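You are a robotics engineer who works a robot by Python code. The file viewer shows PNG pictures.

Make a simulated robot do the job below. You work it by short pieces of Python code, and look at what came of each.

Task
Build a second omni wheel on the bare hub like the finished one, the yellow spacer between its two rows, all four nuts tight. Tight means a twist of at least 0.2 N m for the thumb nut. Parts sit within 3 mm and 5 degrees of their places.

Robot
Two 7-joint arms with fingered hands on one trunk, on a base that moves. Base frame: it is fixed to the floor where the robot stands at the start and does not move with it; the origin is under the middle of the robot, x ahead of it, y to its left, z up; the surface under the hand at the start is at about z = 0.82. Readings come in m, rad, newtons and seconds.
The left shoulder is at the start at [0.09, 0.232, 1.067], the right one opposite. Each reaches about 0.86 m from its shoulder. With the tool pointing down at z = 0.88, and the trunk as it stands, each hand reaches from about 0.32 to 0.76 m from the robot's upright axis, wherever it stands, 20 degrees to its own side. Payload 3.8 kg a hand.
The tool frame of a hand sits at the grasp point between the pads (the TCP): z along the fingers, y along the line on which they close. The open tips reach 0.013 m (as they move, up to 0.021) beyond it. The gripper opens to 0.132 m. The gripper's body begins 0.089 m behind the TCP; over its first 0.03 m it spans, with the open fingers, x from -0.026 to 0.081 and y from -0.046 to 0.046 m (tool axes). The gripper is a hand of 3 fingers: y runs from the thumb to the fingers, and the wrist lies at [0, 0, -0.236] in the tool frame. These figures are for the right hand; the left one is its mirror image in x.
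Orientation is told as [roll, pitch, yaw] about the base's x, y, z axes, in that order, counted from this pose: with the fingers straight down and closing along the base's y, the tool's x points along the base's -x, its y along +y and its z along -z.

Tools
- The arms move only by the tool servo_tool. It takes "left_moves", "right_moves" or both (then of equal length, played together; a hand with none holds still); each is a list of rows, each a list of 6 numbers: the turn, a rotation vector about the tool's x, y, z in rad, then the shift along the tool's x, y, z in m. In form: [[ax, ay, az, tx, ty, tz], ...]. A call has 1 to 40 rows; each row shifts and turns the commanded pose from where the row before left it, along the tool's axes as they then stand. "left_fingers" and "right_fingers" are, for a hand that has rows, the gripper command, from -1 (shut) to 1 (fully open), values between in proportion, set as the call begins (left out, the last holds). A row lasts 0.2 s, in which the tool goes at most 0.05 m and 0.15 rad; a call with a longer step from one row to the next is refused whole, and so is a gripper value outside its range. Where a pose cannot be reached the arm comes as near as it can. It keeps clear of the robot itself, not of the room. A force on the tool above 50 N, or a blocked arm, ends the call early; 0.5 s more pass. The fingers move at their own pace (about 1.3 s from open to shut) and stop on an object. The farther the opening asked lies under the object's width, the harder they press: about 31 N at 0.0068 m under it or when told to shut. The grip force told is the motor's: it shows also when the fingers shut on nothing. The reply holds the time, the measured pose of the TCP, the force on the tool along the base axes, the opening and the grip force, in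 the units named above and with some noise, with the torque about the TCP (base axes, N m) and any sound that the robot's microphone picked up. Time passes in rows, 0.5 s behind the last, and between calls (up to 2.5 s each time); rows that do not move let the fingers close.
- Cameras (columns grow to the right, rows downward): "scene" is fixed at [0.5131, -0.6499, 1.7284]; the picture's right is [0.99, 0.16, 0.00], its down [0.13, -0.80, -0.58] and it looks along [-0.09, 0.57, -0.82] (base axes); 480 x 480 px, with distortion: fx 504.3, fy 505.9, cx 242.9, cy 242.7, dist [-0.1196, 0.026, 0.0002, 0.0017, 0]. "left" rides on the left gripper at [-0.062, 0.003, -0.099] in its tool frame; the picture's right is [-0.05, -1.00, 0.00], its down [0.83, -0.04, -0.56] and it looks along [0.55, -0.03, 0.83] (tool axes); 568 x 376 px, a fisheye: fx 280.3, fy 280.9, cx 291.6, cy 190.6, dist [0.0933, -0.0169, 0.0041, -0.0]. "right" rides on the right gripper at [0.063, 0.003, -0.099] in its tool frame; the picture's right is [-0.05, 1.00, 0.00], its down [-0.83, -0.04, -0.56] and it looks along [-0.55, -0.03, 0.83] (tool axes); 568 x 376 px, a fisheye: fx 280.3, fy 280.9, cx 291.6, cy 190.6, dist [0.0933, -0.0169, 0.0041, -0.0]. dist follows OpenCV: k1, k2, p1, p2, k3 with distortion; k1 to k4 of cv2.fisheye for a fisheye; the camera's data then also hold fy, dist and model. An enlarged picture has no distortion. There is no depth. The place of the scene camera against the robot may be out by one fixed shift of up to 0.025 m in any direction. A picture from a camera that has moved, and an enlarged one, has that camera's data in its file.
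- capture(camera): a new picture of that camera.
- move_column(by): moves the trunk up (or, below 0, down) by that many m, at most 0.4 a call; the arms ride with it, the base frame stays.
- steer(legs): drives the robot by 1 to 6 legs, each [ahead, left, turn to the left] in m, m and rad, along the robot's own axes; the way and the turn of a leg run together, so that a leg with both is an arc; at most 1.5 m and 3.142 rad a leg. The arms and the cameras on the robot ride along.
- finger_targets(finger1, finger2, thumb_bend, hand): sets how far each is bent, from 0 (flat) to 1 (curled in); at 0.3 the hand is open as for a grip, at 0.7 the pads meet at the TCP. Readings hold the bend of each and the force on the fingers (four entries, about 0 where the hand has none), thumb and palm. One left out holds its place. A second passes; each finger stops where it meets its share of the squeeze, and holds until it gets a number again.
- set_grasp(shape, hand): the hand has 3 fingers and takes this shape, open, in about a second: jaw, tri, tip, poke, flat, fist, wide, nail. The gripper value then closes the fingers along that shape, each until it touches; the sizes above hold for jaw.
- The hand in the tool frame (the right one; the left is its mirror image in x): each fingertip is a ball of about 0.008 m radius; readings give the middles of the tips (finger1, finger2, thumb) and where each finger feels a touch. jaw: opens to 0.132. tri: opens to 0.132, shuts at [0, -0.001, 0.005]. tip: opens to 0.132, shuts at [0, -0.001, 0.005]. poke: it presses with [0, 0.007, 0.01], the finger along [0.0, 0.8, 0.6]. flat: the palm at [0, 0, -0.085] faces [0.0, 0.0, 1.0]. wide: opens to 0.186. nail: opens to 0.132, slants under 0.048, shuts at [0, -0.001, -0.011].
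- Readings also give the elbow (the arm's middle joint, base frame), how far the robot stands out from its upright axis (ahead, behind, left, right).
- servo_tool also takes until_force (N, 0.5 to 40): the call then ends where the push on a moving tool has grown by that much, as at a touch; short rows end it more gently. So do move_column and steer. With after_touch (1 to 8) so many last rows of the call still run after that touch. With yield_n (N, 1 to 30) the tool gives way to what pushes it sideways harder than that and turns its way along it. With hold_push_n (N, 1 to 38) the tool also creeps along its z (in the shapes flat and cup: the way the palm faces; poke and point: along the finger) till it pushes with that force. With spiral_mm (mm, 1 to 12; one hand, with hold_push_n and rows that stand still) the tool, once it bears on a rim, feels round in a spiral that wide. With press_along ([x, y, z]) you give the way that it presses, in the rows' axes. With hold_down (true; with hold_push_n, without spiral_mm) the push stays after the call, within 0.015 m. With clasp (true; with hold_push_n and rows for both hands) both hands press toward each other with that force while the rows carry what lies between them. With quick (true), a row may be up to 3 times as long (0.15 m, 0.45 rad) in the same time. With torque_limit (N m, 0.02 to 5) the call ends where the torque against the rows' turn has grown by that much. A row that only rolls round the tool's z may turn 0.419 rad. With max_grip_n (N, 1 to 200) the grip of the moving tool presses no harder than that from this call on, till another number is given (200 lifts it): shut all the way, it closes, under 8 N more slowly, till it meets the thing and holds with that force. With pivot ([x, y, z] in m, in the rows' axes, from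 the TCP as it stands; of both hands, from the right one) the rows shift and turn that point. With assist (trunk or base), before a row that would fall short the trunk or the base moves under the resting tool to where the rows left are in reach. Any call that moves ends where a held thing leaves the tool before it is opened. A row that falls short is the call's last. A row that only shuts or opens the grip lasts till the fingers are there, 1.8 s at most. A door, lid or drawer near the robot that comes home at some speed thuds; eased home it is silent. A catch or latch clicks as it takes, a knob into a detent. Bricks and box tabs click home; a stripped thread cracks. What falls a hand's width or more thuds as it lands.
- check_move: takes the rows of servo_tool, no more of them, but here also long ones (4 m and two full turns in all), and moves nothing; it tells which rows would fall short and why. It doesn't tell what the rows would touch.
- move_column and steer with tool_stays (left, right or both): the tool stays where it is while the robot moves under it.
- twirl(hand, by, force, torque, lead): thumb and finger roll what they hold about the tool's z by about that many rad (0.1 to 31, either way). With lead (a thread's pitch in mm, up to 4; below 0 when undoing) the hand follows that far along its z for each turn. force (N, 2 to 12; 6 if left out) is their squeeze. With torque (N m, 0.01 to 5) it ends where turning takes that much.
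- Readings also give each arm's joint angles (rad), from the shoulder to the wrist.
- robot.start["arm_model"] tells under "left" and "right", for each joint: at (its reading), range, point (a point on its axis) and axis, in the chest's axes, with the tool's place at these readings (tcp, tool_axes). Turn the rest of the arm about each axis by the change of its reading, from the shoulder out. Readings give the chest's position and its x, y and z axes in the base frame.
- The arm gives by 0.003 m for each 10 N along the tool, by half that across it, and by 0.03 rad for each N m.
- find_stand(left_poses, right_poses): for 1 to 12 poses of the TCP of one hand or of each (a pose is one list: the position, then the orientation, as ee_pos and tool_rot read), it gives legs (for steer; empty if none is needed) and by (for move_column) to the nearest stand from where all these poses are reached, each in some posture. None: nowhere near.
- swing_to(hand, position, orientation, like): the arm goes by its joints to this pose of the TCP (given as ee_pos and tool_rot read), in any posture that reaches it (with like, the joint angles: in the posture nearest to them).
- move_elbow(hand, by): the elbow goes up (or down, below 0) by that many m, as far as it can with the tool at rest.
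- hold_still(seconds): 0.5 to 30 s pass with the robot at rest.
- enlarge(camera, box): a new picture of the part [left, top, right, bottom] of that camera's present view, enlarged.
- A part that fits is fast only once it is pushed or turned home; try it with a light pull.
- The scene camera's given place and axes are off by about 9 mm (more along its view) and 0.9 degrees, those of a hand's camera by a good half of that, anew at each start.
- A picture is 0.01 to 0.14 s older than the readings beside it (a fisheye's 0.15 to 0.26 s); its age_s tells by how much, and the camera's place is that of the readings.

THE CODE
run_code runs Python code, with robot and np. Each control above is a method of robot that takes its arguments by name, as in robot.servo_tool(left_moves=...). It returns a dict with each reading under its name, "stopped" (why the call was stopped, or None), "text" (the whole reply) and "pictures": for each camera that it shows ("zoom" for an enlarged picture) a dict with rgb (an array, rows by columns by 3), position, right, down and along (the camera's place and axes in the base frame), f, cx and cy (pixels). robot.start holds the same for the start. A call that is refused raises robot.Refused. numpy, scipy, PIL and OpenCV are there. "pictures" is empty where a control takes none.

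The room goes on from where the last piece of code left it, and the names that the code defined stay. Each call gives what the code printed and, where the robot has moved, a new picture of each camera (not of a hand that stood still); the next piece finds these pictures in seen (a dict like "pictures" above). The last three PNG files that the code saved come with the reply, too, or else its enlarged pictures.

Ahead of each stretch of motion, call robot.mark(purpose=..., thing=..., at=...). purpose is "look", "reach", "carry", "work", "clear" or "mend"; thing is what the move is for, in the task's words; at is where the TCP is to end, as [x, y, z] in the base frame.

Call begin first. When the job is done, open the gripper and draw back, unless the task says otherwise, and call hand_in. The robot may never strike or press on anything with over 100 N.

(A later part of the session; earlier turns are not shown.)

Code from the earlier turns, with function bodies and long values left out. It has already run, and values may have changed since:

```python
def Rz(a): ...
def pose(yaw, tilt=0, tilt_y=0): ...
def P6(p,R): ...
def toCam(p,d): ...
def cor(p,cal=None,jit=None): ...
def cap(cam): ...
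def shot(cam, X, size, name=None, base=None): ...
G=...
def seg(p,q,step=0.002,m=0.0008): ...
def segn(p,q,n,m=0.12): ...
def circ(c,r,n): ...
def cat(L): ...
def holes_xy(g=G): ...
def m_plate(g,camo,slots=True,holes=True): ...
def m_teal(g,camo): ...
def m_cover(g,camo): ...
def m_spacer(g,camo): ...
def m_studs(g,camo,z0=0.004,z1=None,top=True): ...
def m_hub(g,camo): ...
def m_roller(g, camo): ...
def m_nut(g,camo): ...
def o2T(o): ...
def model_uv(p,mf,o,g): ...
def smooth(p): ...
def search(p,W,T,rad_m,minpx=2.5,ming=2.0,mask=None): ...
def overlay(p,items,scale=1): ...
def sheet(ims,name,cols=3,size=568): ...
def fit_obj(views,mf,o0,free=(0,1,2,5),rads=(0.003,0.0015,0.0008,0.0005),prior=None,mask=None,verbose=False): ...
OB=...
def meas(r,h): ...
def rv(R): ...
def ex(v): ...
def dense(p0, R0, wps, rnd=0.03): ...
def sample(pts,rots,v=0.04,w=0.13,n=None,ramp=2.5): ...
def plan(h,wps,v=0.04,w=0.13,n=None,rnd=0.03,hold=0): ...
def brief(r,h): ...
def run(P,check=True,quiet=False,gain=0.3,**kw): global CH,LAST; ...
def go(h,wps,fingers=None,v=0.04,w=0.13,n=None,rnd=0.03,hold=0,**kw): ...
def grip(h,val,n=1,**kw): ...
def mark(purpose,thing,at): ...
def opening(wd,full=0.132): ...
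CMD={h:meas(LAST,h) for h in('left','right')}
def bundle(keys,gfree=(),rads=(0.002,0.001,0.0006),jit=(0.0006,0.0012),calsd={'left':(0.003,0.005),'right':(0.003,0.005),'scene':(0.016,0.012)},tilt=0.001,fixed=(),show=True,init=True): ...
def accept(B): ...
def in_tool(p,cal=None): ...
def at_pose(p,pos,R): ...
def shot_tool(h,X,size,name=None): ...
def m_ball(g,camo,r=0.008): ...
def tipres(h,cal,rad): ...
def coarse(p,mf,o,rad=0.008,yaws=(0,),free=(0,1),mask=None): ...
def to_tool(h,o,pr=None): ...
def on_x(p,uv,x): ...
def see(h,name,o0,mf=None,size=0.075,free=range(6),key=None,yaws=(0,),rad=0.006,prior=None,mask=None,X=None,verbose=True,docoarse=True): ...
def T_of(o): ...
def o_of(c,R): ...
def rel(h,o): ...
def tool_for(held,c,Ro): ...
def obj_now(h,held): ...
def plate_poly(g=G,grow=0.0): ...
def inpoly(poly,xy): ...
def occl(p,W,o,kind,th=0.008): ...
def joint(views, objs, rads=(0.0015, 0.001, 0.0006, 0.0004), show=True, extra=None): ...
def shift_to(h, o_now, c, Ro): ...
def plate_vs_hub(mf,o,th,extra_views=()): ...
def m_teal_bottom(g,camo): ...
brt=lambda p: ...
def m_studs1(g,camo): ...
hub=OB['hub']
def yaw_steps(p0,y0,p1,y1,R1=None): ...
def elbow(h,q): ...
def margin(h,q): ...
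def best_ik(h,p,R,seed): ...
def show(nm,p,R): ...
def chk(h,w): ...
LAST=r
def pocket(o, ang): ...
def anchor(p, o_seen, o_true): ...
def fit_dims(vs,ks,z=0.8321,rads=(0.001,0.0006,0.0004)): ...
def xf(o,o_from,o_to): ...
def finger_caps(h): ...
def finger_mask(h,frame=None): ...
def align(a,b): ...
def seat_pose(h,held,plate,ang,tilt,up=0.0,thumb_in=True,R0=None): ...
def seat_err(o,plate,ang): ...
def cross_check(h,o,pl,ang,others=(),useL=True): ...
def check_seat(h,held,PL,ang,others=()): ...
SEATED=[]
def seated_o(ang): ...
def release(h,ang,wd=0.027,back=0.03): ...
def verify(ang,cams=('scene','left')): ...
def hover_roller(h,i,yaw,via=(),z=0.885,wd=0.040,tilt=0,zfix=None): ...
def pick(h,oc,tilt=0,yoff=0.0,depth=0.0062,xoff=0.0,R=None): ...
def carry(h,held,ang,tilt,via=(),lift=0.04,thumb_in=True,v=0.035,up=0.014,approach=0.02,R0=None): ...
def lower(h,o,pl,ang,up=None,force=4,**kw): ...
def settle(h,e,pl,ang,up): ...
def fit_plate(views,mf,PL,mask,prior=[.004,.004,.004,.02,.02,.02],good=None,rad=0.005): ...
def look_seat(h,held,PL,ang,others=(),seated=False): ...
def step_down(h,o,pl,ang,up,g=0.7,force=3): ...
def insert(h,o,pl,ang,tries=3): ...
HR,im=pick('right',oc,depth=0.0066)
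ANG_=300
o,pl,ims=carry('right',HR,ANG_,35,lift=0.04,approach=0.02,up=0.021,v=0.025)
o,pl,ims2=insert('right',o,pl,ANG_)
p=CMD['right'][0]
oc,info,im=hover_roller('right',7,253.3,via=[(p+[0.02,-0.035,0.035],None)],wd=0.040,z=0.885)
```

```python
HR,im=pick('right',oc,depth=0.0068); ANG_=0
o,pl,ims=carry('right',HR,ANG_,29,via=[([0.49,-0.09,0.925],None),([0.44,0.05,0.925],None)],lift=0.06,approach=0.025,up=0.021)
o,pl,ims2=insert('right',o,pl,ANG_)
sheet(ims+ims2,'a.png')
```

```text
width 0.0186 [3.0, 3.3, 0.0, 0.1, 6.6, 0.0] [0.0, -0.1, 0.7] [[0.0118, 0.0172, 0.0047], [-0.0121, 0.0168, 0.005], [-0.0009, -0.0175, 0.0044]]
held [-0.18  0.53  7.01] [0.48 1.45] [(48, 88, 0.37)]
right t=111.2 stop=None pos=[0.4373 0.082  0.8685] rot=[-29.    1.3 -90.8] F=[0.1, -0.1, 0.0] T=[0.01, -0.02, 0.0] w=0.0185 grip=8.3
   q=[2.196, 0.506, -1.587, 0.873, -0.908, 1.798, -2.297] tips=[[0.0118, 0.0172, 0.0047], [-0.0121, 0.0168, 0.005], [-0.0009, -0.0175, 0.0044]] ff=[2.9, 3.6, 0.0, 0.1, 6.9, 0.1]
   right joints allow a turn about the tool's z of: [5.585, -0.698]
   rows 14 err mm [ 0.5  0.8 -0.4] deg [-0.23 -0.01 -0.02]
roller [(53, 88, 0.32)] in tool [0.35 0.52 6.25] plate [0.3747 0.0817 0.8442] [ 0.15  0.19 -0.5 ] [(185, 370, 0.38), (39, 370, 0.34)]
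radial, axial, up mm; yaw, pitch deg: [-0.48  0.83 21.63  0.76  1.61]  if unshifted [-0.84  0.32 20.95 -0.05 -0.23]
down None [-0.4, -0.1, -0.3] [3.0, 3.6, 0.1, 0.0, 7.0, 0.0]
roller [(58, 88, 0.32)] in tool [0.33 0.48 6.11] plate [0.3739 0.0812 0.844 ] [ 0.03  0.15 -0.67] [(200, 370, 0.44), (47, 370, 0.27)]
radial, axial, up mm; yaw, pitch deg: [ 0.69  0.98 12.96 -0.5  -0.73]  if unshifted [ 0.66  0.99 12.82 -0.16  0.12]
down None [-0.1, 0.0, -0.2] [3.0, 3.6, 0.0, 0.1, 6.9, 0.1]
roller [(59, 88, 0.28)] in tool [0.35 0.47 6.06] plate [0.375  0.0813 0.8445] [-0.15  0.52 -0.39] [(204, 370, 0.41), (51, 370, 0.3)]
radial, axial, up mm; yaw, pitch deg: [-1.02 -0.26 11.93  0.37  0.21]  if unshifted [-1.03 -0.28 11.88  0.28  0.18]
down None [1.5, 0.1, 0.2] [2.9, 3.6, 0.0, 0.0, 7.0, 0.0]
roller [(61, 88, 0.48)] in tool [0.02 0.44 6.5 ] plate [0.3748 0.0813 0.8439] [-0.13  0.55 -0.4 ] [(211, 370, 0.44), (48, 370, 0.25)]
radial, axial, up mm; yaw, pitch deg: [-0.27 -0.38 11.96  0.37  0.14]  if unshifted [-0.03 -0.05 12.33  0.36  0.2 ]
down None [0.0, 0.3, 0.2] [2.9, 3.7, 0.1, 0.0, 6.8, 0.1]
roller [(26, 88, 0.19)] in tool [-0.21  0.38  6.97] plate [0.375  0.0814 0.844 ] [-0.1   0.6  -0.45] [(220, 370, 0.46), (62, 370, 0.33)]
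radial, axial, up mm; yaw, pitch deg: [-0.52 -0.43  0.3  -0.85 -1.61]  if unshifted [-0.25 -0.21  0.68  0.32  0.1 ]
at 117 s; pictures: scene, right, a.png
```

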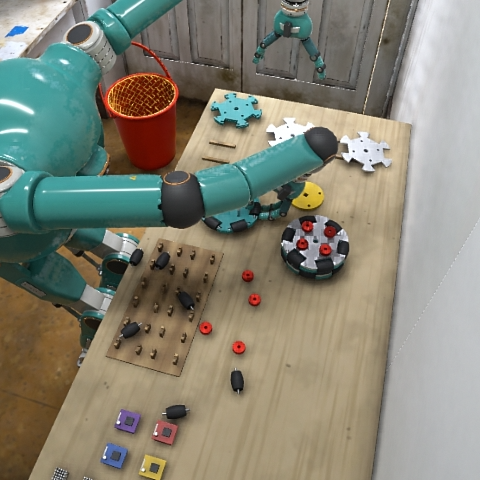

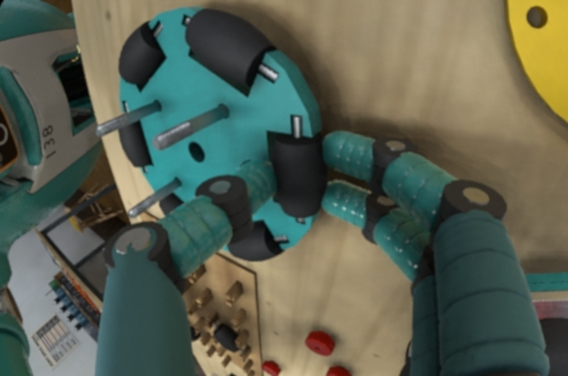

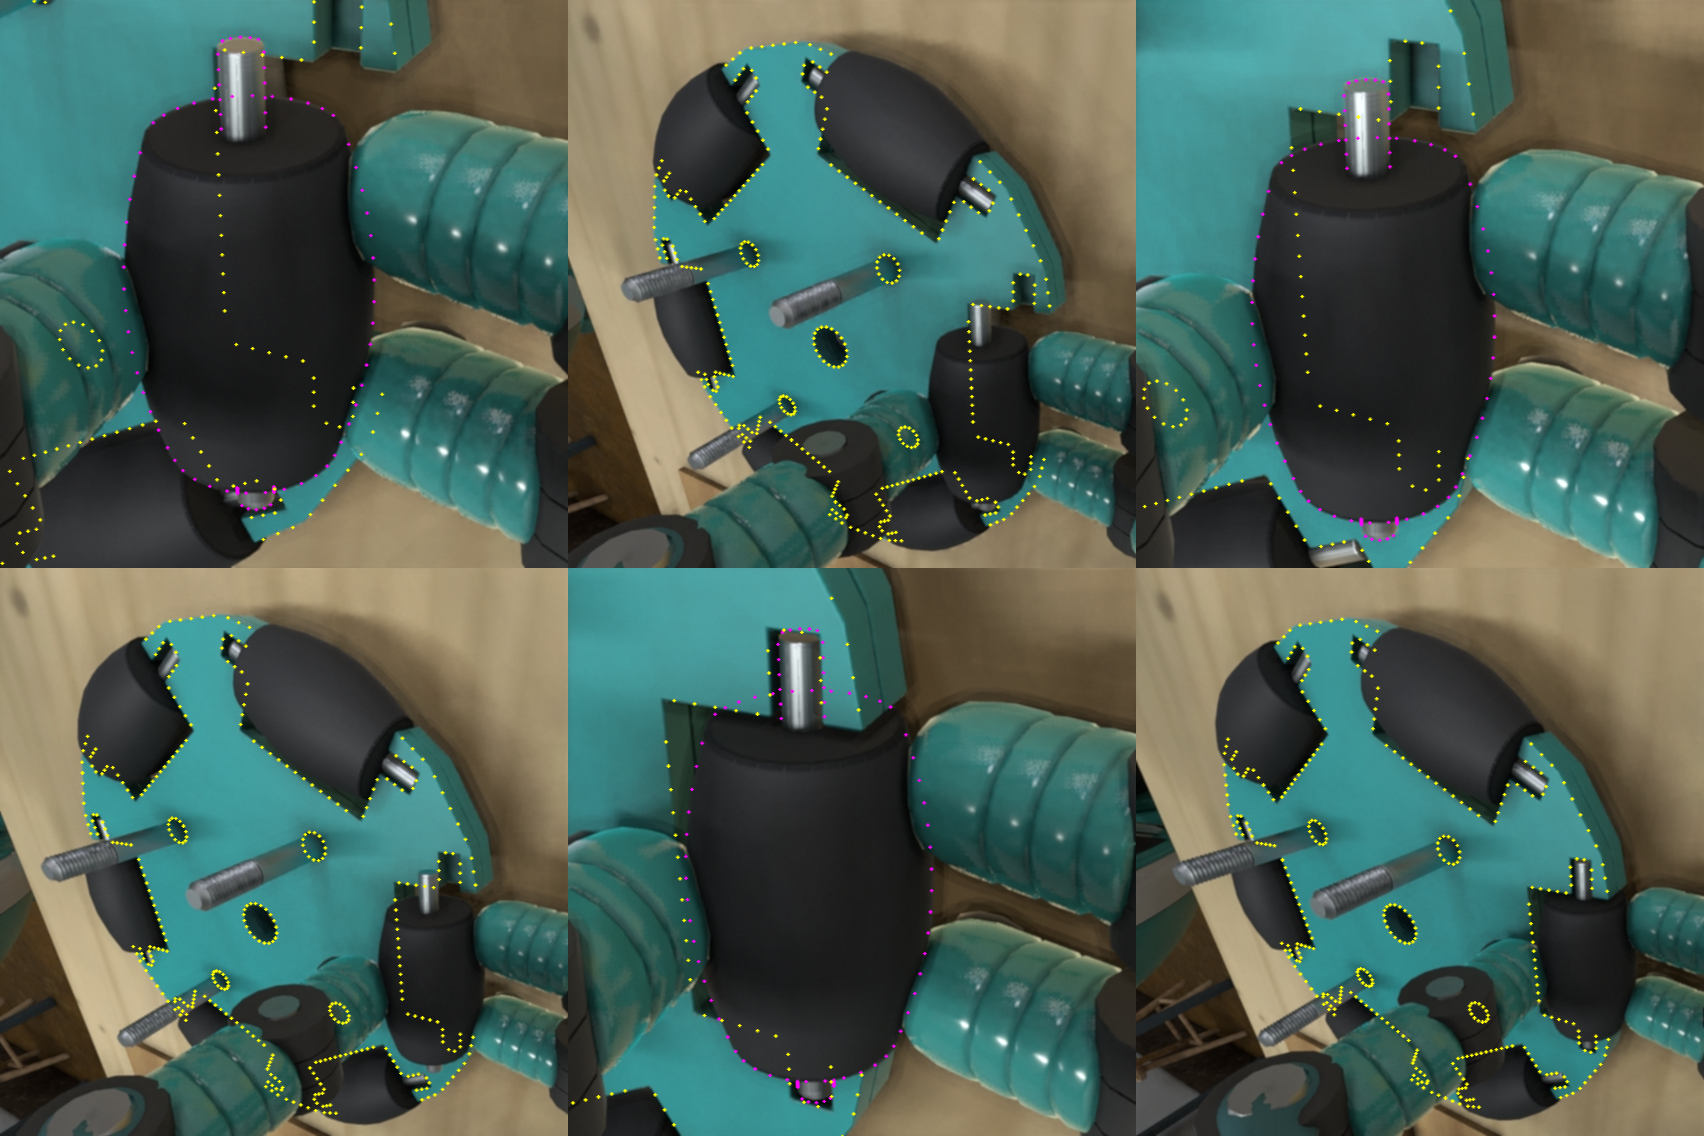

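```python
release('right',0,back=0.02)
p=CMD['right'][0]; pk=np.array([0.305,-0.20,0.95])
mark('clear','roller',pk)
r=go('right',[(p+[0.004,-0.005,0.06],pose(266,18)),([0.40,-0.07,0.95],pose(180)),(pk,pose(95))],fingers=opening(0.036),w=0.15,hold=2)
ims=verify(0,('scene','left','right'))
sheet(ims,'a.png')
```

```text
released None 0.0271 [-0.2, 0.4, -0.2]
right t=124.5 stop=None pos=[ 0.3039 -0.202   0.9505] rot=[ 0.  -0.1 95.1] F=[0.0, -0.1, 0.1] T=[0.03, -0.01, 0.02] w=0.0362 grip=0.1
   q=[2.667, 1.749, -1.871, 2.215, -1.168, 1.557, 0.848] tips=[[0.0119, 0.0256, 0.0057], [-0.0121, 0.0262, 0.0048], [-0.0001, -0.0264, 0.0044]] ff=[0.1, 0.0, 0.0, 0.0, 0.0, 0.0]
   right joints allow a turn about the tool's z of: [2.094, -3.84]
   rows 26 err mm [-1.1 -2.   0.5] deg [0.06 0.01 0.11]
plate by scene [0.3739 0.082  0.8441] -0.42669917119841394 [(290, 370, 0.18)]
at 125 s; pictures: scene, right, a.png
```

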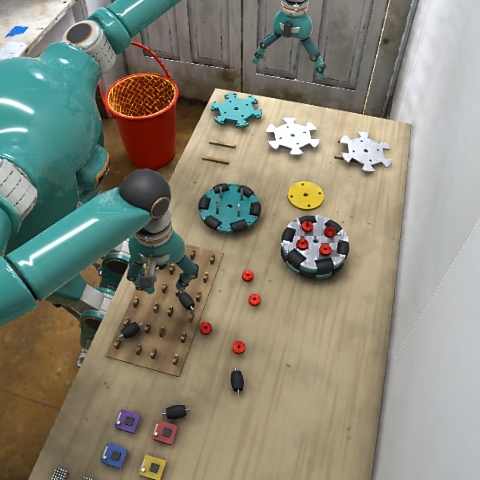

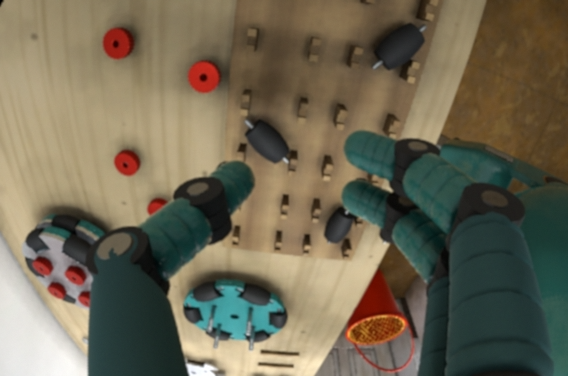

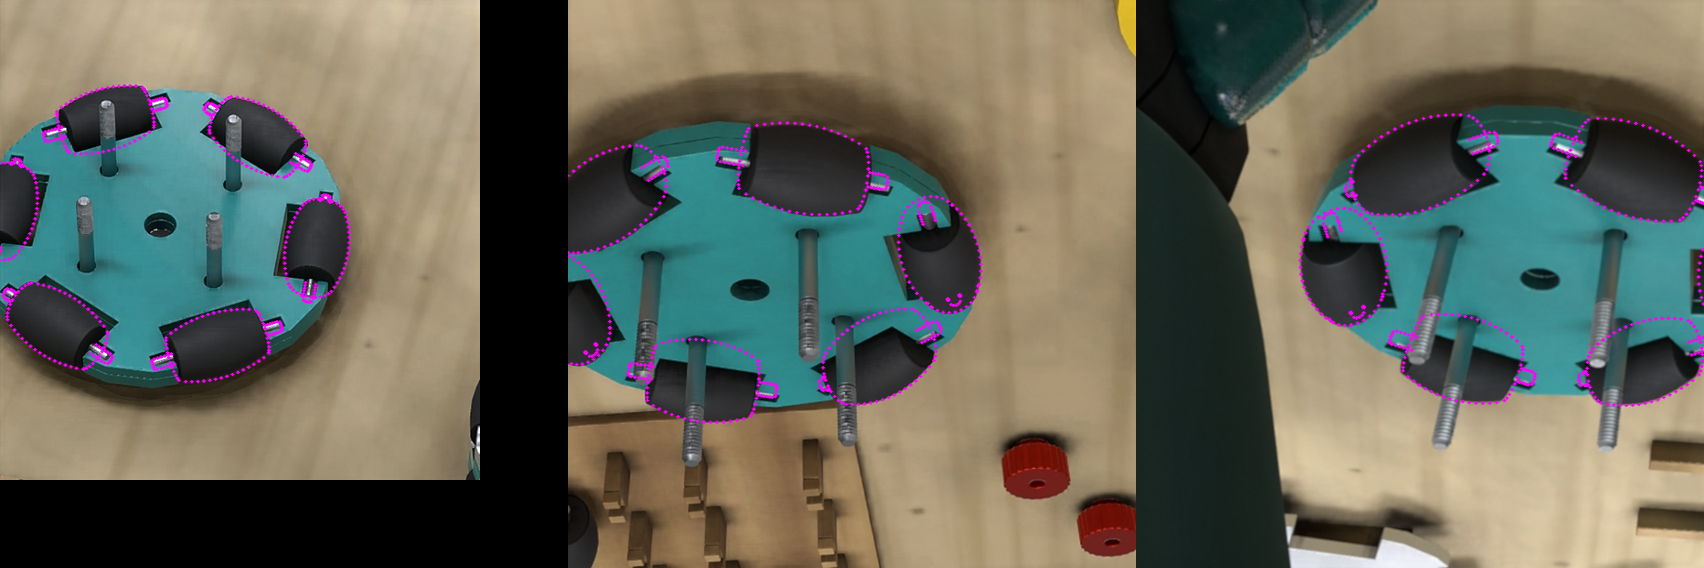

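```python
def survey(W0,seated,cams=('scene','left','right'),hubo=None):
    vs=[]; pw=W0.copy(); fms={h:finger_mask(h) for h in('left','right')}
    def pm(p,W,uv):
        m=fms['right'](p,W,uv)|fms['left'](p,W,uv)
        for oo in seated: m|=occl(p,W,oo,'roller')
        return m
    for cam in cams:
        p=cor(shot(cam,[W0[:3],W0[:3]+[0,0,0.02]],0.075))
        if cam=='scene': pw,i=fit_obj([p],m_teal,W0,(0,1,5),rads=(0.001,0.0006,0.0004),mask=pm)
        else: oL,i=fit_plate([p],m_teal,pw,pm,prior=[.003]*3+[.01]*3); p=anchor(p,oL,pw)
        print(cam,i); vs.append(p)
    def rm(p,W,uv): return fms['right'](p,W,uv)|fms['left'](p,W,uv)|occl(p,W,pw,'plate',0.010)
    out=[]
    for s in seated:
        ang=np.degrees(s[5])-90; o,i=fit_obj(vs,m_roller,xf(s,W0,pw),(0,1,2,4,5),rads=(0.001,0.0006,0.0004),mask=rm,prior=[.002]*3+[.03]*2)
        e=seat_err(o,pw,ang); out.append((ang,e,o)); print(round(ang),np.round(e,2),[a[0] for a in i])
    def sm(p,W,uv): return pm(p,W,uv)|occl(p,W,pw,'plate',0.010)
    z0=pw[2]-hub[2]+0.003
    hb,i=fit_obj(vs,lambda g,c:m_studs(g,c,z0=z0),hub,(0,1,5),rads=(0.001,0.0006,0.0004),mask=sm)
    print('plate',pw[:3],np.degrees(pw[5]),'studs',hb[:3],np.degrees(hb[5]),i)
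    return pw,hb,out,vs
pw,hb,rol,vs=survey(OB['p1'],SEATED)
def best_cover(pw,hb,rol):
    best=None
    for dx in np.arange(-0.9,0.91,0.1):
        for dy in np.arange(-0.9,0.91,0.1):
            for da in np.radians(np.arange(-1.2,1.21,0.1)):
                m1=min(1.0-abs(e[1]-(np.array([dx,dy])@[-np.sin(np.radians(a)),np.cos(np.radians(a))]+60*da)) for a,e,o in rol)
                if best is not None and m1<best[0]: continue
                dyaw=(pw[5]+da-hb[5]+np.pi/4)%(np.pi/2)-np.pi/4
                m2=min(0.6-np.linalg.norm((pw[:2]-hb[:2])*1000+[dx,dy]+34*dyaw*np.array([-np.sin(t),np.cos(t)])) for t in np.radians([45,135,225,315]))
                sc=min(m1,m2+0.35)
                if best is None or sc>best[0]: best=(sc,m1,m2,dx,dy,da)
    print('cover offset',np.round(best[:5],2),np.degrees(best[5])); o=pw.copy(); o[:2]+=np.array(best[3:5])/1000; o[5]+=best[5]; return o
CT=best_cover(pw,hb,rol)
OB['p1']=pw; hub=hb; OB['hub']=hb
CMD['left']=meas(LAST,'left')
oc1,q=see('left','c1',OB['c1'])
p=cor(shot('scene',OB['c1'][:3],0.075)); fit_obj([p],m_cover,OB['c1'],(0,1,5),verbose=True)
def m_cover_bottom(g,camo): return m_plate(g,camo,False,False)
sheet([overlay(q,[(m_cover,oc1)]),overlay(p,[(m_cover_bottom,OB['c1']-[0,0,0.005,0,0,0])]),overlay(vs[0],[(m_roller,o) for a,e,o in rol])],'a.png')
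```

```text
scene [(309, 370, 0.14)]
left [(265, 370, 0.24)]
right [(268, 370, 0.44)]
120 [-0.5  -0.11  0.17  0.25  0.06] [27, 38, 26]
180 [-0.14  0.79  0.22 -0.08 -0.13] [37, 29, 39]
60 [-0.51 -0.6   0.17  0.21  0.06] [28, 45, 24]
-120 [-0.13 -0.66  0.13 -0.48  0.2 ] [42, 22, 45]
-60 [-0.49 -0.5   0.18  0.07 -0.05] [38, 24, 41]
0 [-0.09  0.06  0.18 -0.12 -0.45] [42, 40, 30]
plate [0.3738 0.0821 0.8441] -0.4290865166275143 studs [0.3741 0.0823 0.8338] -0.18989055933648968 [(113, 120, 0.26), (116, 120, 0.28), (107, 120, 0.32)]
cover offset [ 0.3   0.31 -0.05 -0.1  -0.1 ] 1.1102230246251565e-15
[0.4965 0.3507 0.8337] [-0.0393  0.0261 72.6171] [(274, 274, 0.16)]
[0.496  0.3539 0.8331] [ 0.0061 -0.0219 72.8022] [(274, 274, 0.06)]
at 125 s; pictures: a.png
```

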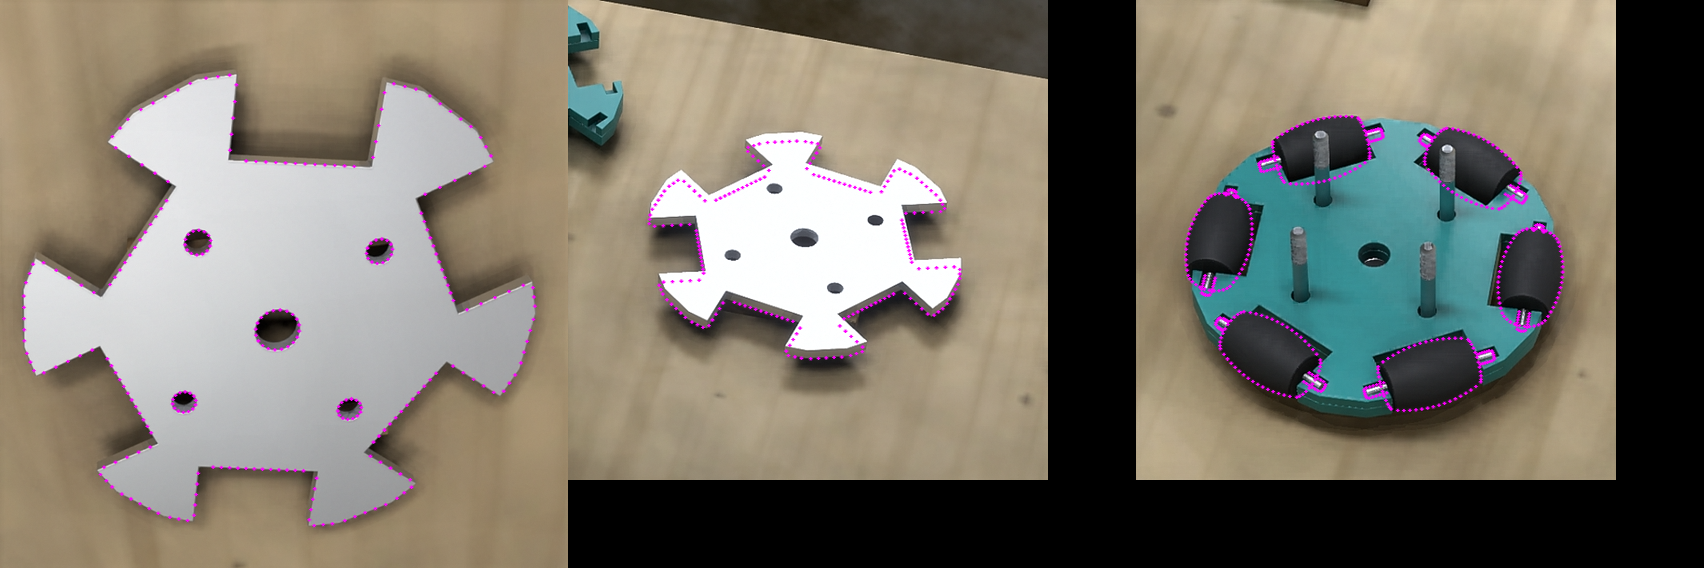

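```python
hv=np.r_[oc1[:2]+[0,0.001],0.868]
mark('reach','cover plate',hv)
r=go('left',[(hv+[0,0,0.05],pose(72.7)),(hv,pose(72.7))],fingers=opening(0.154,0.186),hold=2)
oc1,q=see('left','c1',oc1,key='11_c1_left'); print('in tool',to_tool('left',oc1))
```

```text
left t=126.2 stop=None pos=[0.4983 0.354  0.8677] rot=[ 0.1 -0.1 72.8] F=[0.4, -0.3, -0.1] T=[0.03, -0.02, -0.02] w=0.1510 grip=0.0
   q=[2.028, 1.23, -1.407, 1.497, -1.4, 1.538, 0.421] tips=[[-0.012, 0.0856, -0.0011], [0.0115, 0.0853, -0.0017], [0.0001, -0.0855, -0.002]] ff=[0.0, 0.0, 0.0, 0.1, 0.1, 0.0]
   left joints allow a turn about the tool's z of: [3.316, -2.618]
   rows 8 err mm [ 1.8  2.3 -0.3] deg [0.14 0.08 0.07]
[0.4961 0.351  0.834 ] [-0.0088  0.0466 72.5004] [(270, 274, 0.15)]
in tool [ 0.0016  0.0004  0.0339  3.1408 -0.0014 -3.1378]
at 126 s; pictures: scene, left, 968_zoom.png
```

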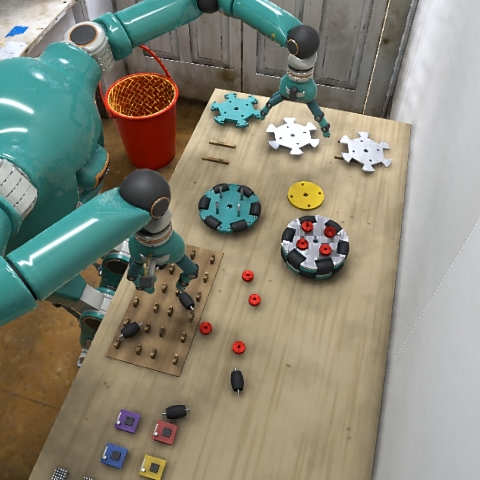

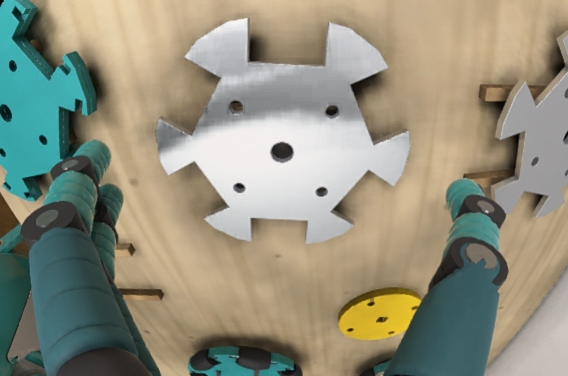

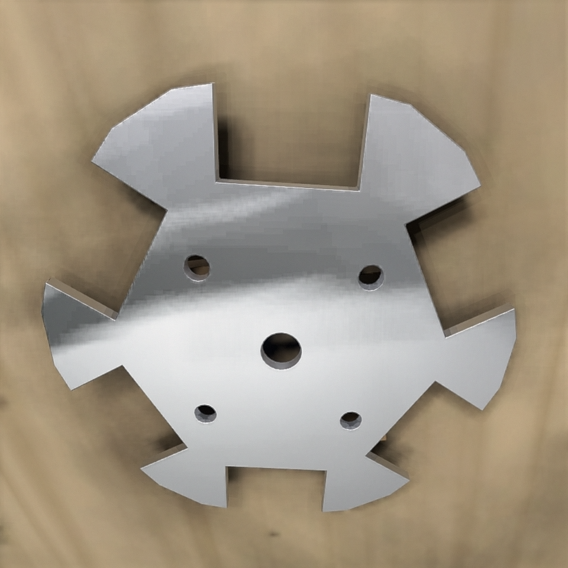

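```python
Rg=pose(np.degrees(oc1[5])); tg=oc1[:3]-Rg@np.array([0.0003,-0.0002,-0.0004])
mark('reach','cover plate',tg)
r=go('left',[(tg+[0,0,0.015],Rg),(tg,Rg)],v=0.02,quiet=True); print(r['left_contact_force'])
r=grip('left',opening(0.125,0.186),n=4,max_grip_n=14)
o1,q=see('left','c1',oc1,mask=finger_mask('left')); print('in tool',to_tool('left',o1))
```

```text
[0.5, 0.3, 0.1]
left t=128.8 stop=None pos=[0.496  0.3527 0.8326] rot=[-0.2 -0.1 72.9] F=[0.1, 0.2, 1.9] T=[-0.03, -0.07, 0.0] w=0.1344 grip=14.1
   q=[1.997, 1.225, -1.456, 1.52, -1.417, 1.456, 0.431] tips=[[-0.0119, 0.0753, 0.0041], [0.0119, 0.0761, 0.0045], [0.0, -0.0768, 0.003]] ff=[6.5, 6.5, 0.1, 0.0, 12.3, 0.0]
   left joints allow a turn about the tool's z of: [3.316, -2.618]
   rows 4 err mm [ 0.1  1.  -0.3] deg [ 0.02 -0.22  0.3 ]
[0.4961 0.3518 0.8332] [ 0.0975  0.0187 72.4526] [(246, 274, 0.2)]
in tool [ 0.0001 -0.0002 -0.0004 -3.1394 -0.0014 -3.1378]
at 129 s; pictures: scene, left, 974_zoom.png
```

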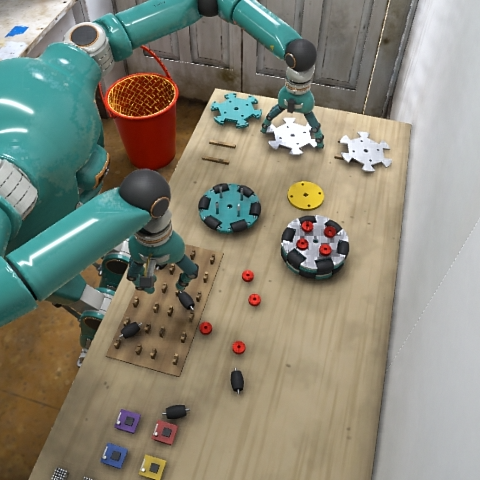

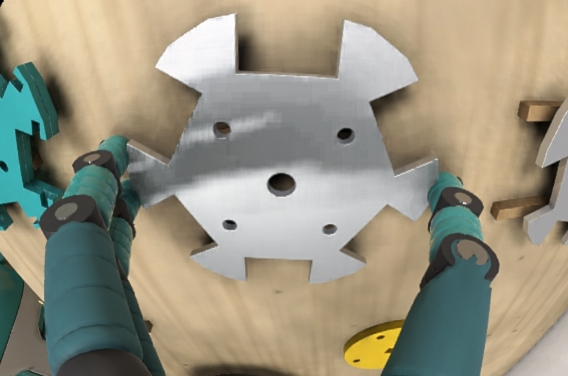

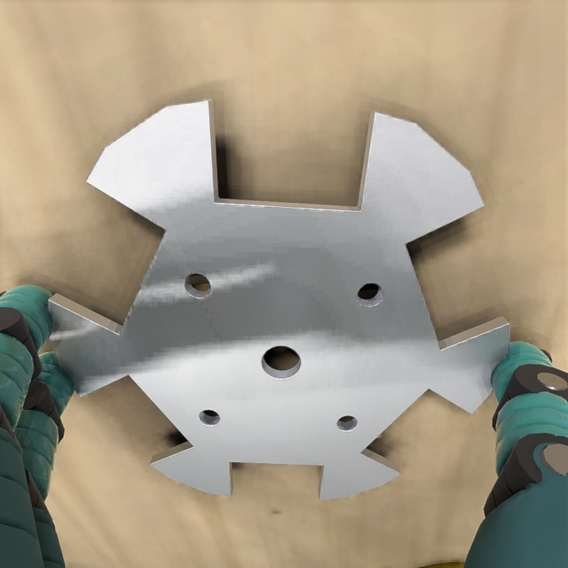

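```python
HELD=rel('left',o1); p,R=CMD['left']
mark('carry','cover plate',p+[0,0,0.035])
r=go('left',[(p+[0,0,0.035],R)],v=0.015)
o_=obj_now('left',HELD); q=at_pose(shot('left',o_[:3],0.075),*CMD['left']); o1,i=fit_plate([q],m_cover,o_,finger_mask('left')); print(i,'in tool',to_tool('left',o1))
```

```text
left t=130.2 stop=None pos=[0.4951 0.3531 0.8679] rot=[-0.1 -0.1 72.9] F=[-1.1, 0.3, -0.6] T=[0.0, 0.04, 0.02] w=0.1343 grip=14.1
   q=[2.046, 1.237, -1.429, 1.511, -1.389, 1.527, 0.424] tips=[[-0.0111, 0.0752, 0.0045], [0.012, 0.0753, 0.0041], [0.0, -0.0768, 0.003]] ff=[6.4, 6.5, 0.1, 0.0, 12.2, 0.0]
   left joints allow a turn about the tool's z of: [3.316, -2.618]
   rows 5 err mm [-0.8  1.1  0.1] deg [ 0.03 -0.1   0.21]
[(235, 274, 0.25)] in tool [ 0.0001 -0.0004  0.0006 -3.1362  0.0063 -3.1395]
at 130 s; pictures: scene, left, 979_zoom.png
```

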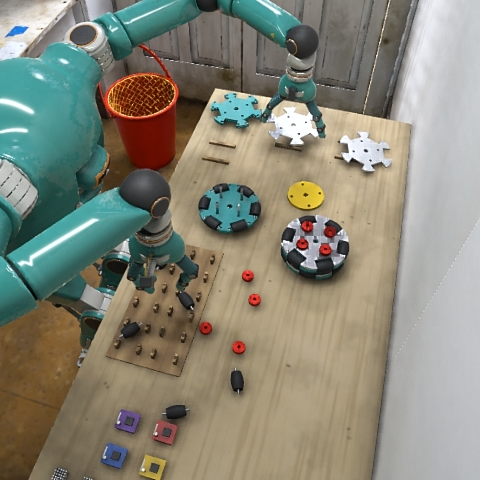

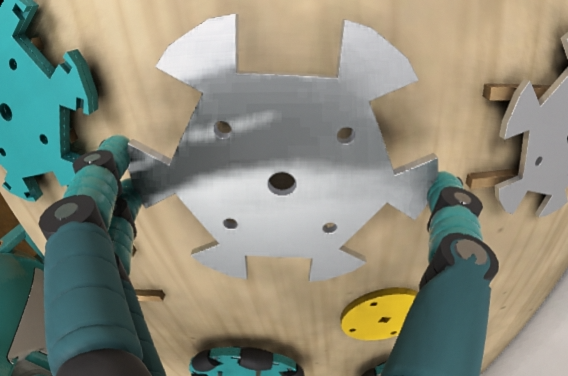

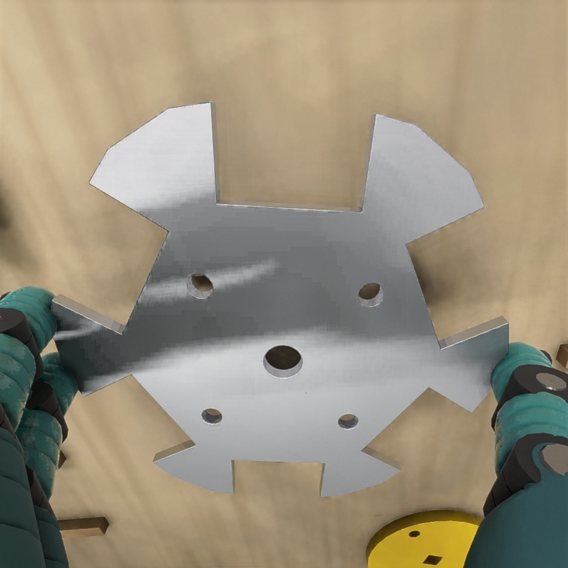

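```python
lib7=r'''
def make_base(plate_o,mf,rollers,hb,th):
    # one rigid model (plate top, seated rollers, studs) in the plate's frame, and its self-occlusion
    I=np.zeros(6); rl=[xf(o,plate_o,I) for o in rollers]; hl=xf(hb,plate_o,I); z0=plate_o[2]-hb[2]+0.002
    def m(g,camo):
        L=[mf(g,camo)]
        for o,f in [(o,m_roller) for o in rl]+[(hl,lambda g,c:m_studs(g,c,z0=z0))]:
            c,R=o2T(o); P,T=f(g,R.T@(camo-c)); L.append((P@R.T+c,T@R.T))
        return cat(L)
    n0=len(mf(G,np.array([0,0,1.]))[0]); nr=88
    def mask(p,W,po):
        k=np.zeros(len(W),bool); k[n0:]=occl(p,W[n0:],po,'disc' if mf is m_spacer else 'plate',th)
        for j,o in enumerate(rl):
            kk=occl(p,W,xf(o,I,po),'roller'); kk[n0+j*nr:n0+(j+1)*nr]=False; k|=kk
        return k
    return m,mask
def stack_look(mf,o_cmd,kind,th,base,base_o,cams=('left','scene','right'),hide=None):
    bm,bmask=base; fms={h:finger_mask(h) for h in('left','right')}
    size=0.075 if kind=='plate' else 0.05
    qL=at_pose(shot('left',o_cmd[:3],size),*CMD['left']); o,i=fit_plate([qL],mf,o_cmd,fms['left']); print('left: held',i,'in tool',np.round(to_tool('left',o)[:3]*1000,2))
    def mb(held_o,po):
        def f(p,W,uv):
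            m=fms['left'](p,W,uv)|fms['right'](p,W,uv)|bmask(p,W,po)|occl(p,W,held_o,kind,th)
            if hide: m|=hide(p,W)
            return m
        return f
    def mh(p,W,uv): return fms['left'](p,W,uv)|fms['right'](p,W,uv)
    ims=[]; vs=[]; res={}
    for cam in cams:
        if cam=='left':
            qb=at_pose(shot('left',base_o[:3],0.075),*CMD['left'])
            bo,i=fit_plate([qb],bm,base_o,mb(o,base_o),prior=[.003,.003,.002,.004,.004,.006],good=10000)
            v=anchor(qL,bo,base_o); res['left']=xf(o,bo,base_o); ims.append(overlay(qb,[(mf,o),(bm,bo,(255,255,0))]))
        else:
            p=cor(shot(cam,[base_o[:3],o[:3]],0.075))
            if cam=='scene': bo,i=fit_obj([p],bm,base_o,(0,1,5),rads=(0.001,0.0006,0.0004),mask=mb(o,base_o))
            else: bo,i=fit_plate([p],bm,base_o,mb(o,base_o),prior=[.002]*3+[.004]*3,good=10000)
            v=anchor(p,bo,base_o)
        print(cam,'base',i,np.round((bo-base_o)[:3]*1000,2),np.round(np.degrees((bo-base_o)[3:]),2)); vs.append(v)
    far=vs[1:] if cams[0]=='left' else vs
    o0=res.get('left',o); best=None
    for st_ in(o0,o,coarse(far[0],mf,o,0.004,mask=mh),coarse(far[0],mf,o0,0.004,mask=mh)):
        o2,i2=fit_obj(far,mf,st_,range(6),rads=(0.002,0.001,0.0006,0.0004),mask=mh,prior=[.003]*3+[.01]*3)
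        if best is None or sum(a[0] for a in i2)>best[0]: best=(sum(a[0] for a in i2),o2,i2)
    res['far']=best[1]; print('far cameras',best[2])
    for v in far: ims.append(overlay(v,[(mf,res['far']),(bm,base_o,(255,255,0))]))
    for k,v in res.items(): print(k,'offset mm',np.round((v[:3]-base_o[:3])*1000,2),'deg',np.round(np.degrees(v[3:]),2))
    return o,res,ims
'''
exec(lib7); open('lib7.py','w').write(lib7)
ROW1=[o for a,e,o in rol]; BASE=make_base(OB['p1'],m_teal,ROW1,hub,0.010)
HELD=rel('left',o1); ztop=hub[2]+G['hubh']
tp,tR=tool_for(HELD,[CT[0],CT[1]-0.0012,ztop+0.005+0.009],Rz(CT[5]))
p,R=CMD['left']; mark('carry','cover plate',tp)
r=go('left',[([p[0]-0.01,p[1]-0.02,0.925],None),([tp[0],tp[1],0.925],tR),(tp,tR)],v=0.035,w=0.12,rnd=0.02,hold=2)
CMD['right']=meas(LAST,'right')
oc,res,ims=stack_look(m_cover,obj_now('left',HELD),'plate',0.005,BASE,OB['p1'])
sheet(ims,'a.png')
```

```text
left t=133.5 stop=None pos=[0.3716 0.0806 0.8948] rot=[-0.2  0.6 -0.4] F=[0.4, -0.4, -0.8] T=[0.02, -0.02, 0.04] w=0.1342 grip=14.3
   q=[2.18, 0.728, -1.325, 1.723, -1.372, 1.578, -0.098] tips=[[-0.0111, 0.0752, 0.0045], [0.012, 0.0753, 0.0041], [0.0, -0.0768, 0.003]] ff=[6.2, 6.3, 0.0, 0.0, 12.1, 0.0]
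   left joints allow a turn about the tool's z of: [2.793, -3.142]
   rows 16 err mm [-2.2 -0.6 -1. ] deg [ 0.14  0.27 -0.09]
left: held [(249, 274, 0.25)] in tool [ 0.1  -0.39  0.78]
left base [(161, 1018, 0.29)] [ 0.97 -0.75  1.42] [-0.   -0.29 -0.09]
scene base [(291, 1018, 0.34)] [ 0.11 -0.16  0.  ] [0.   0.   0.03]
right base [(409, 1018, 0.41)] [-0.52 -0.06  1.37] [ 0.07 -0.37  0.16]
far cameras [(192, 274, 0.32), (112, 274, 0.8)]
left offset mm [-1.45 -0.75 49.23] deg [ 0.23  0.06 -0.42]
far offset mm [-1.2  -1.3  49.88] deg [ 0.22  0.08 -0.42]
at 134 s; pictures: scene, left, a.png
```

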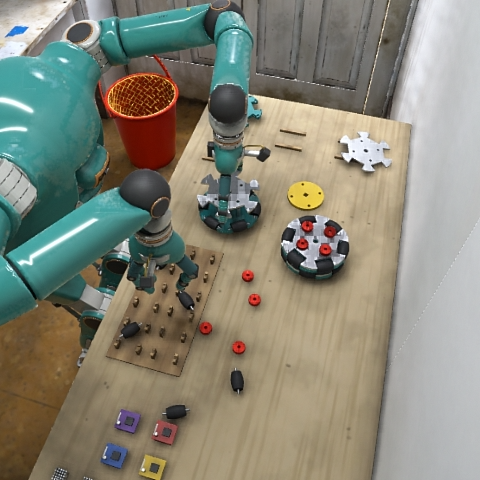

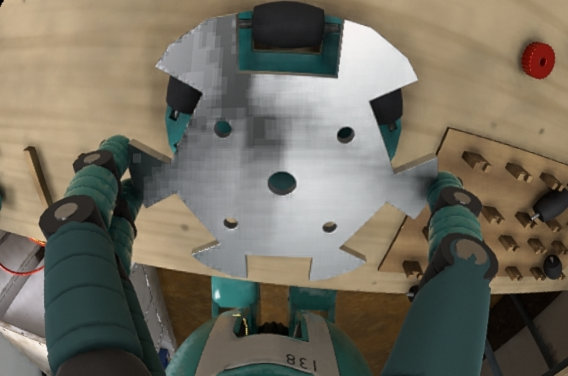

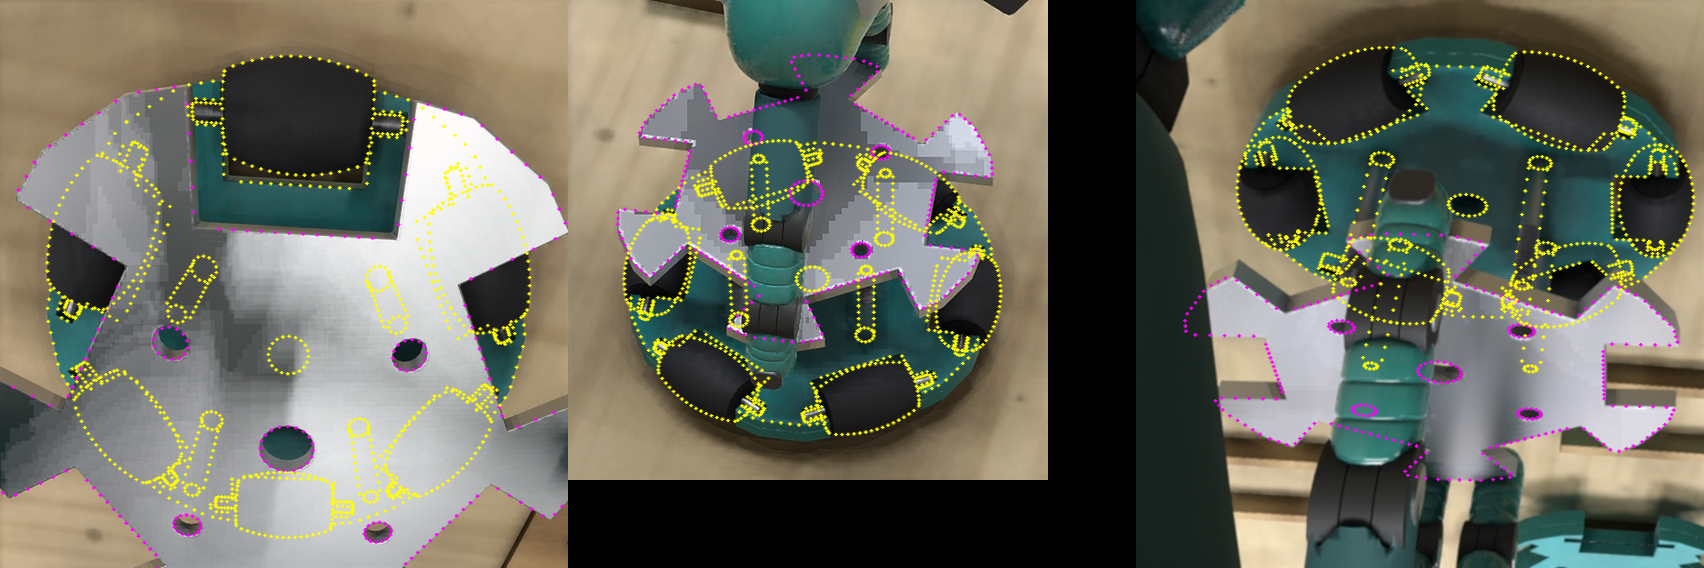

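```python
def fuse(res,cam_dir):
    # left camera is trusted across its view, the far cameras along base x
    a,b=res['left'],res['far']; u=np.array([-np.sin(cam_dir),np.cos(cam_dir)]); v=np.array([-u[1],u[0]])
    Wa=np.outer(u,u)/0.1**2+np.outer(v,v)/0.35**2; Wb=np.diag([1/0.15**2,1/0.4**2])
    o=(a+b)/2; o[:2]=np.linalg.solve(Wa+Wb,Wa@a[:2]+Wb@b[:2]); return o
def nudge(o_w,target,dz,g=0.8,rot=True,force=None,n=None,hold=2,thing='cover plate'):
    p,R=CMD['left']; c,Rn=o2T(o_w); D=ex(rv(Rz(target[5])@Rn.T)*(0.9 if rot else 0)); cc=p+R@HELD[0]
    lat=np.r_[g*(target[:2]-c[:2]),0]; p2=cc+lat+D@(p-cc); R2=D@R
    n=n or max(3,int(abs(dz)/0.004)+2); ss=np.r_[np.linspace(0,1,n+1)[1:]]; ss=ss*ss*(3-2*ss)
    mark('carry',thing,p2+[0,0,dz])
    ps=[(p2+[0,0,dz*s],R2) for s in ss]; r=run({'left':ps+[ps[-1]]*hold},gain=0,quiet=True,**({'until_force':force} if force else {}))
    print('moved',r['stopped'],r['left_ee_pos'],r['left_contact_force'],r['left_wrist_torque']); return r
HELD=rel('left',oc); TG=OB['p1'].copy(); TG[:2]+=[0.0001,0.00005]; TG[5]=np.radians(-0.38)
ow=fuse(res,0); nudge(ow,TG,-0.0055)
oc,res,ims=stack_look(m_cover,obj_now('left',HELD),'plate',0.005,BASE,OB['p1']); ow=fuse(res,0); print(np.round((ow-TG)[:3]*1000,2),np.degrees((ow-TG)[3:]))
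```

```text
moved None [0.3753, 0.0803, 0.8898] [0.8, 0.5, -1.7] [0.01, 0.0, 0.01]
left: held [(250, 274, 0.25)] in tool [ 0.09 -0.4   0.75]
left base [(154, 1018, 0.34)] [ 0.02 -0.67  1.07] [-0.13 -0.24 -0.11]
scene base [(301, 1018, 0.3)] [ 0.12 -0.13  0.  ] [0. 0. 0.]
right base [(366, 1018, 0.4)] [-0.72  0.16  1.09] [ 0.06 -0.38  0.14]
far cameras [(197, 274, 0.19), (185, 274, 0.34)]
left offset mm [ 0.51 -0.27 44.1 ] deg [ 0.16 -0.03 -0.37]
far offset mm [ 0.59 -0.09 44.15] deg [ 0.13  0.01 -0.42]
[ 0.48 -0.31 44.13] [ 0.1579  0.0026 -0.0132]
at 135 s; pictures: scene, left, 997_zoom.png, 999_zoom.png, 1001_zoom.png
```

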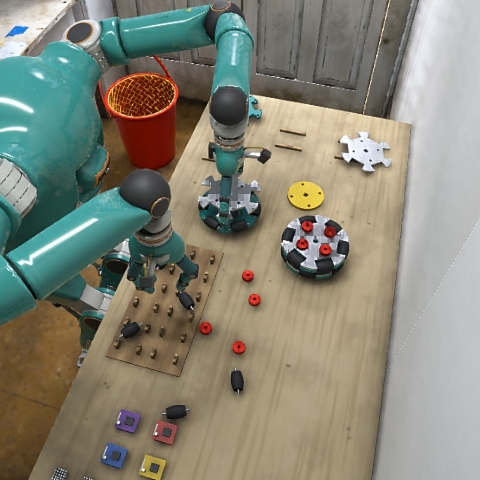

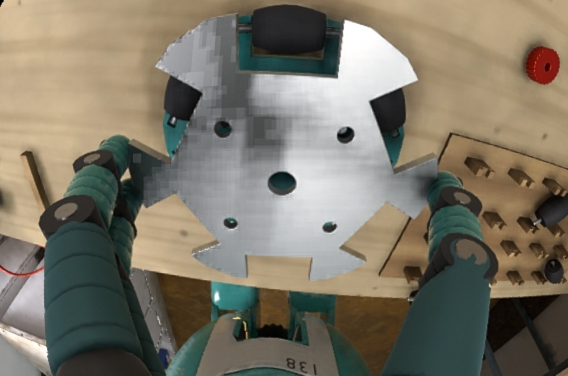

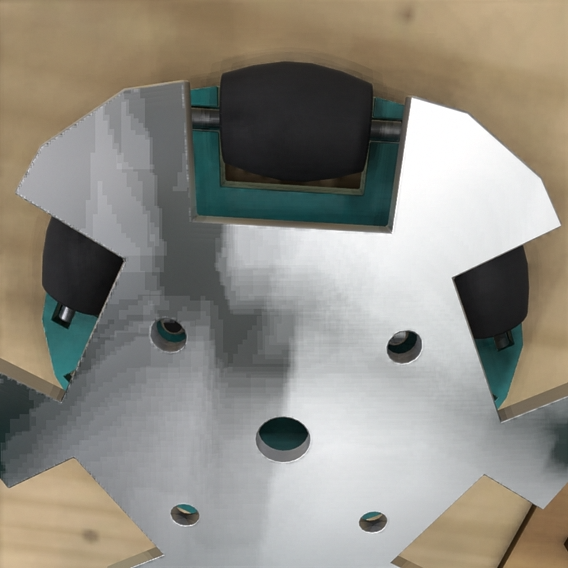

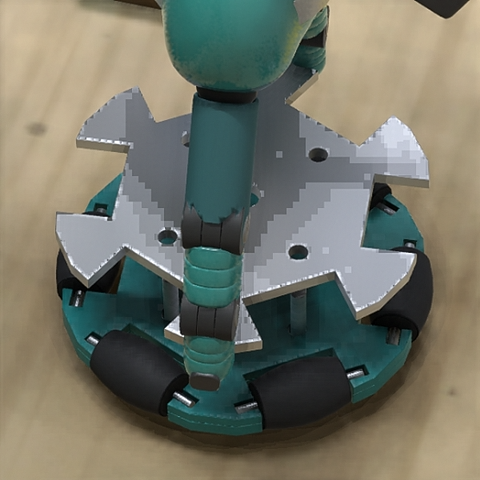

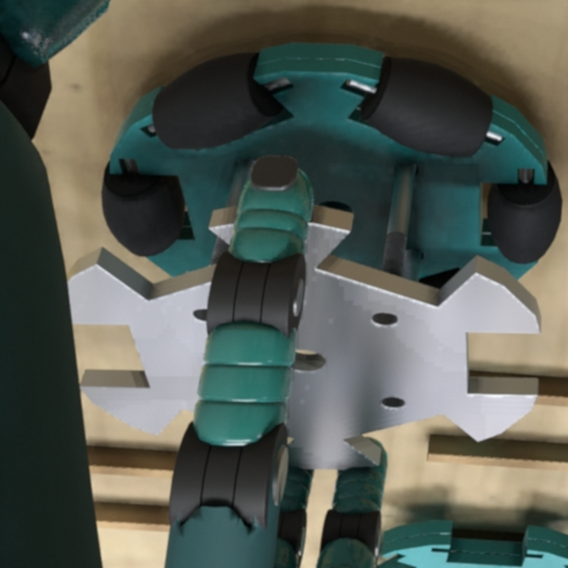

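```python
HELD=rel('left',oc); r=nudge(ow,TG,-0.031,g=0.8,rot=False,force=4)
oc,res,ims=stack_look(m_cover,obj_now('left',HELD),'plate',0.005,BASE,OB['p1']); ow=fuse(res,0); print(np.round((ow-CT)[:3]*1000,2),np.degrees((ow-CT)[3:]))
sheet(ims,'a.png')
```

```text
moved None [0.3731, 0.0822, 0.859] [1.5, -0.3, -1.2] [0.03, 0.0, 0.03]
left: held [(241, 274, 0.29)] in tool [-0.19 -0.56  0.99]
left base [(271, 1018, 0.27)] [ 0.5  -1.49  0.86] [-0.17 -0.36 -0.22]
scene base [(311, 1018, 0.3)] [ 0.01 -0.02  0.  ] [ 0.    0.   -0.06]
right base [(232, 1018, 0.4)] [-0.69  0.17  1.  ] [-0.07 -0.45  0.04]
far cameras [(192, 274, 0.23), (179, 274, 0.38)]
left offset mm [-0.19  0.69 13.08] deg [ 0.18  0.15 -0.16]
far offset mm [-0.16  0.63 13.19] deg [ 0.27  0.1  -0.15]
[-0.06  0.79 13.13] [0.2428 0.1387 0.2743]
at 137 s; pictures: scene, left, a.png
```

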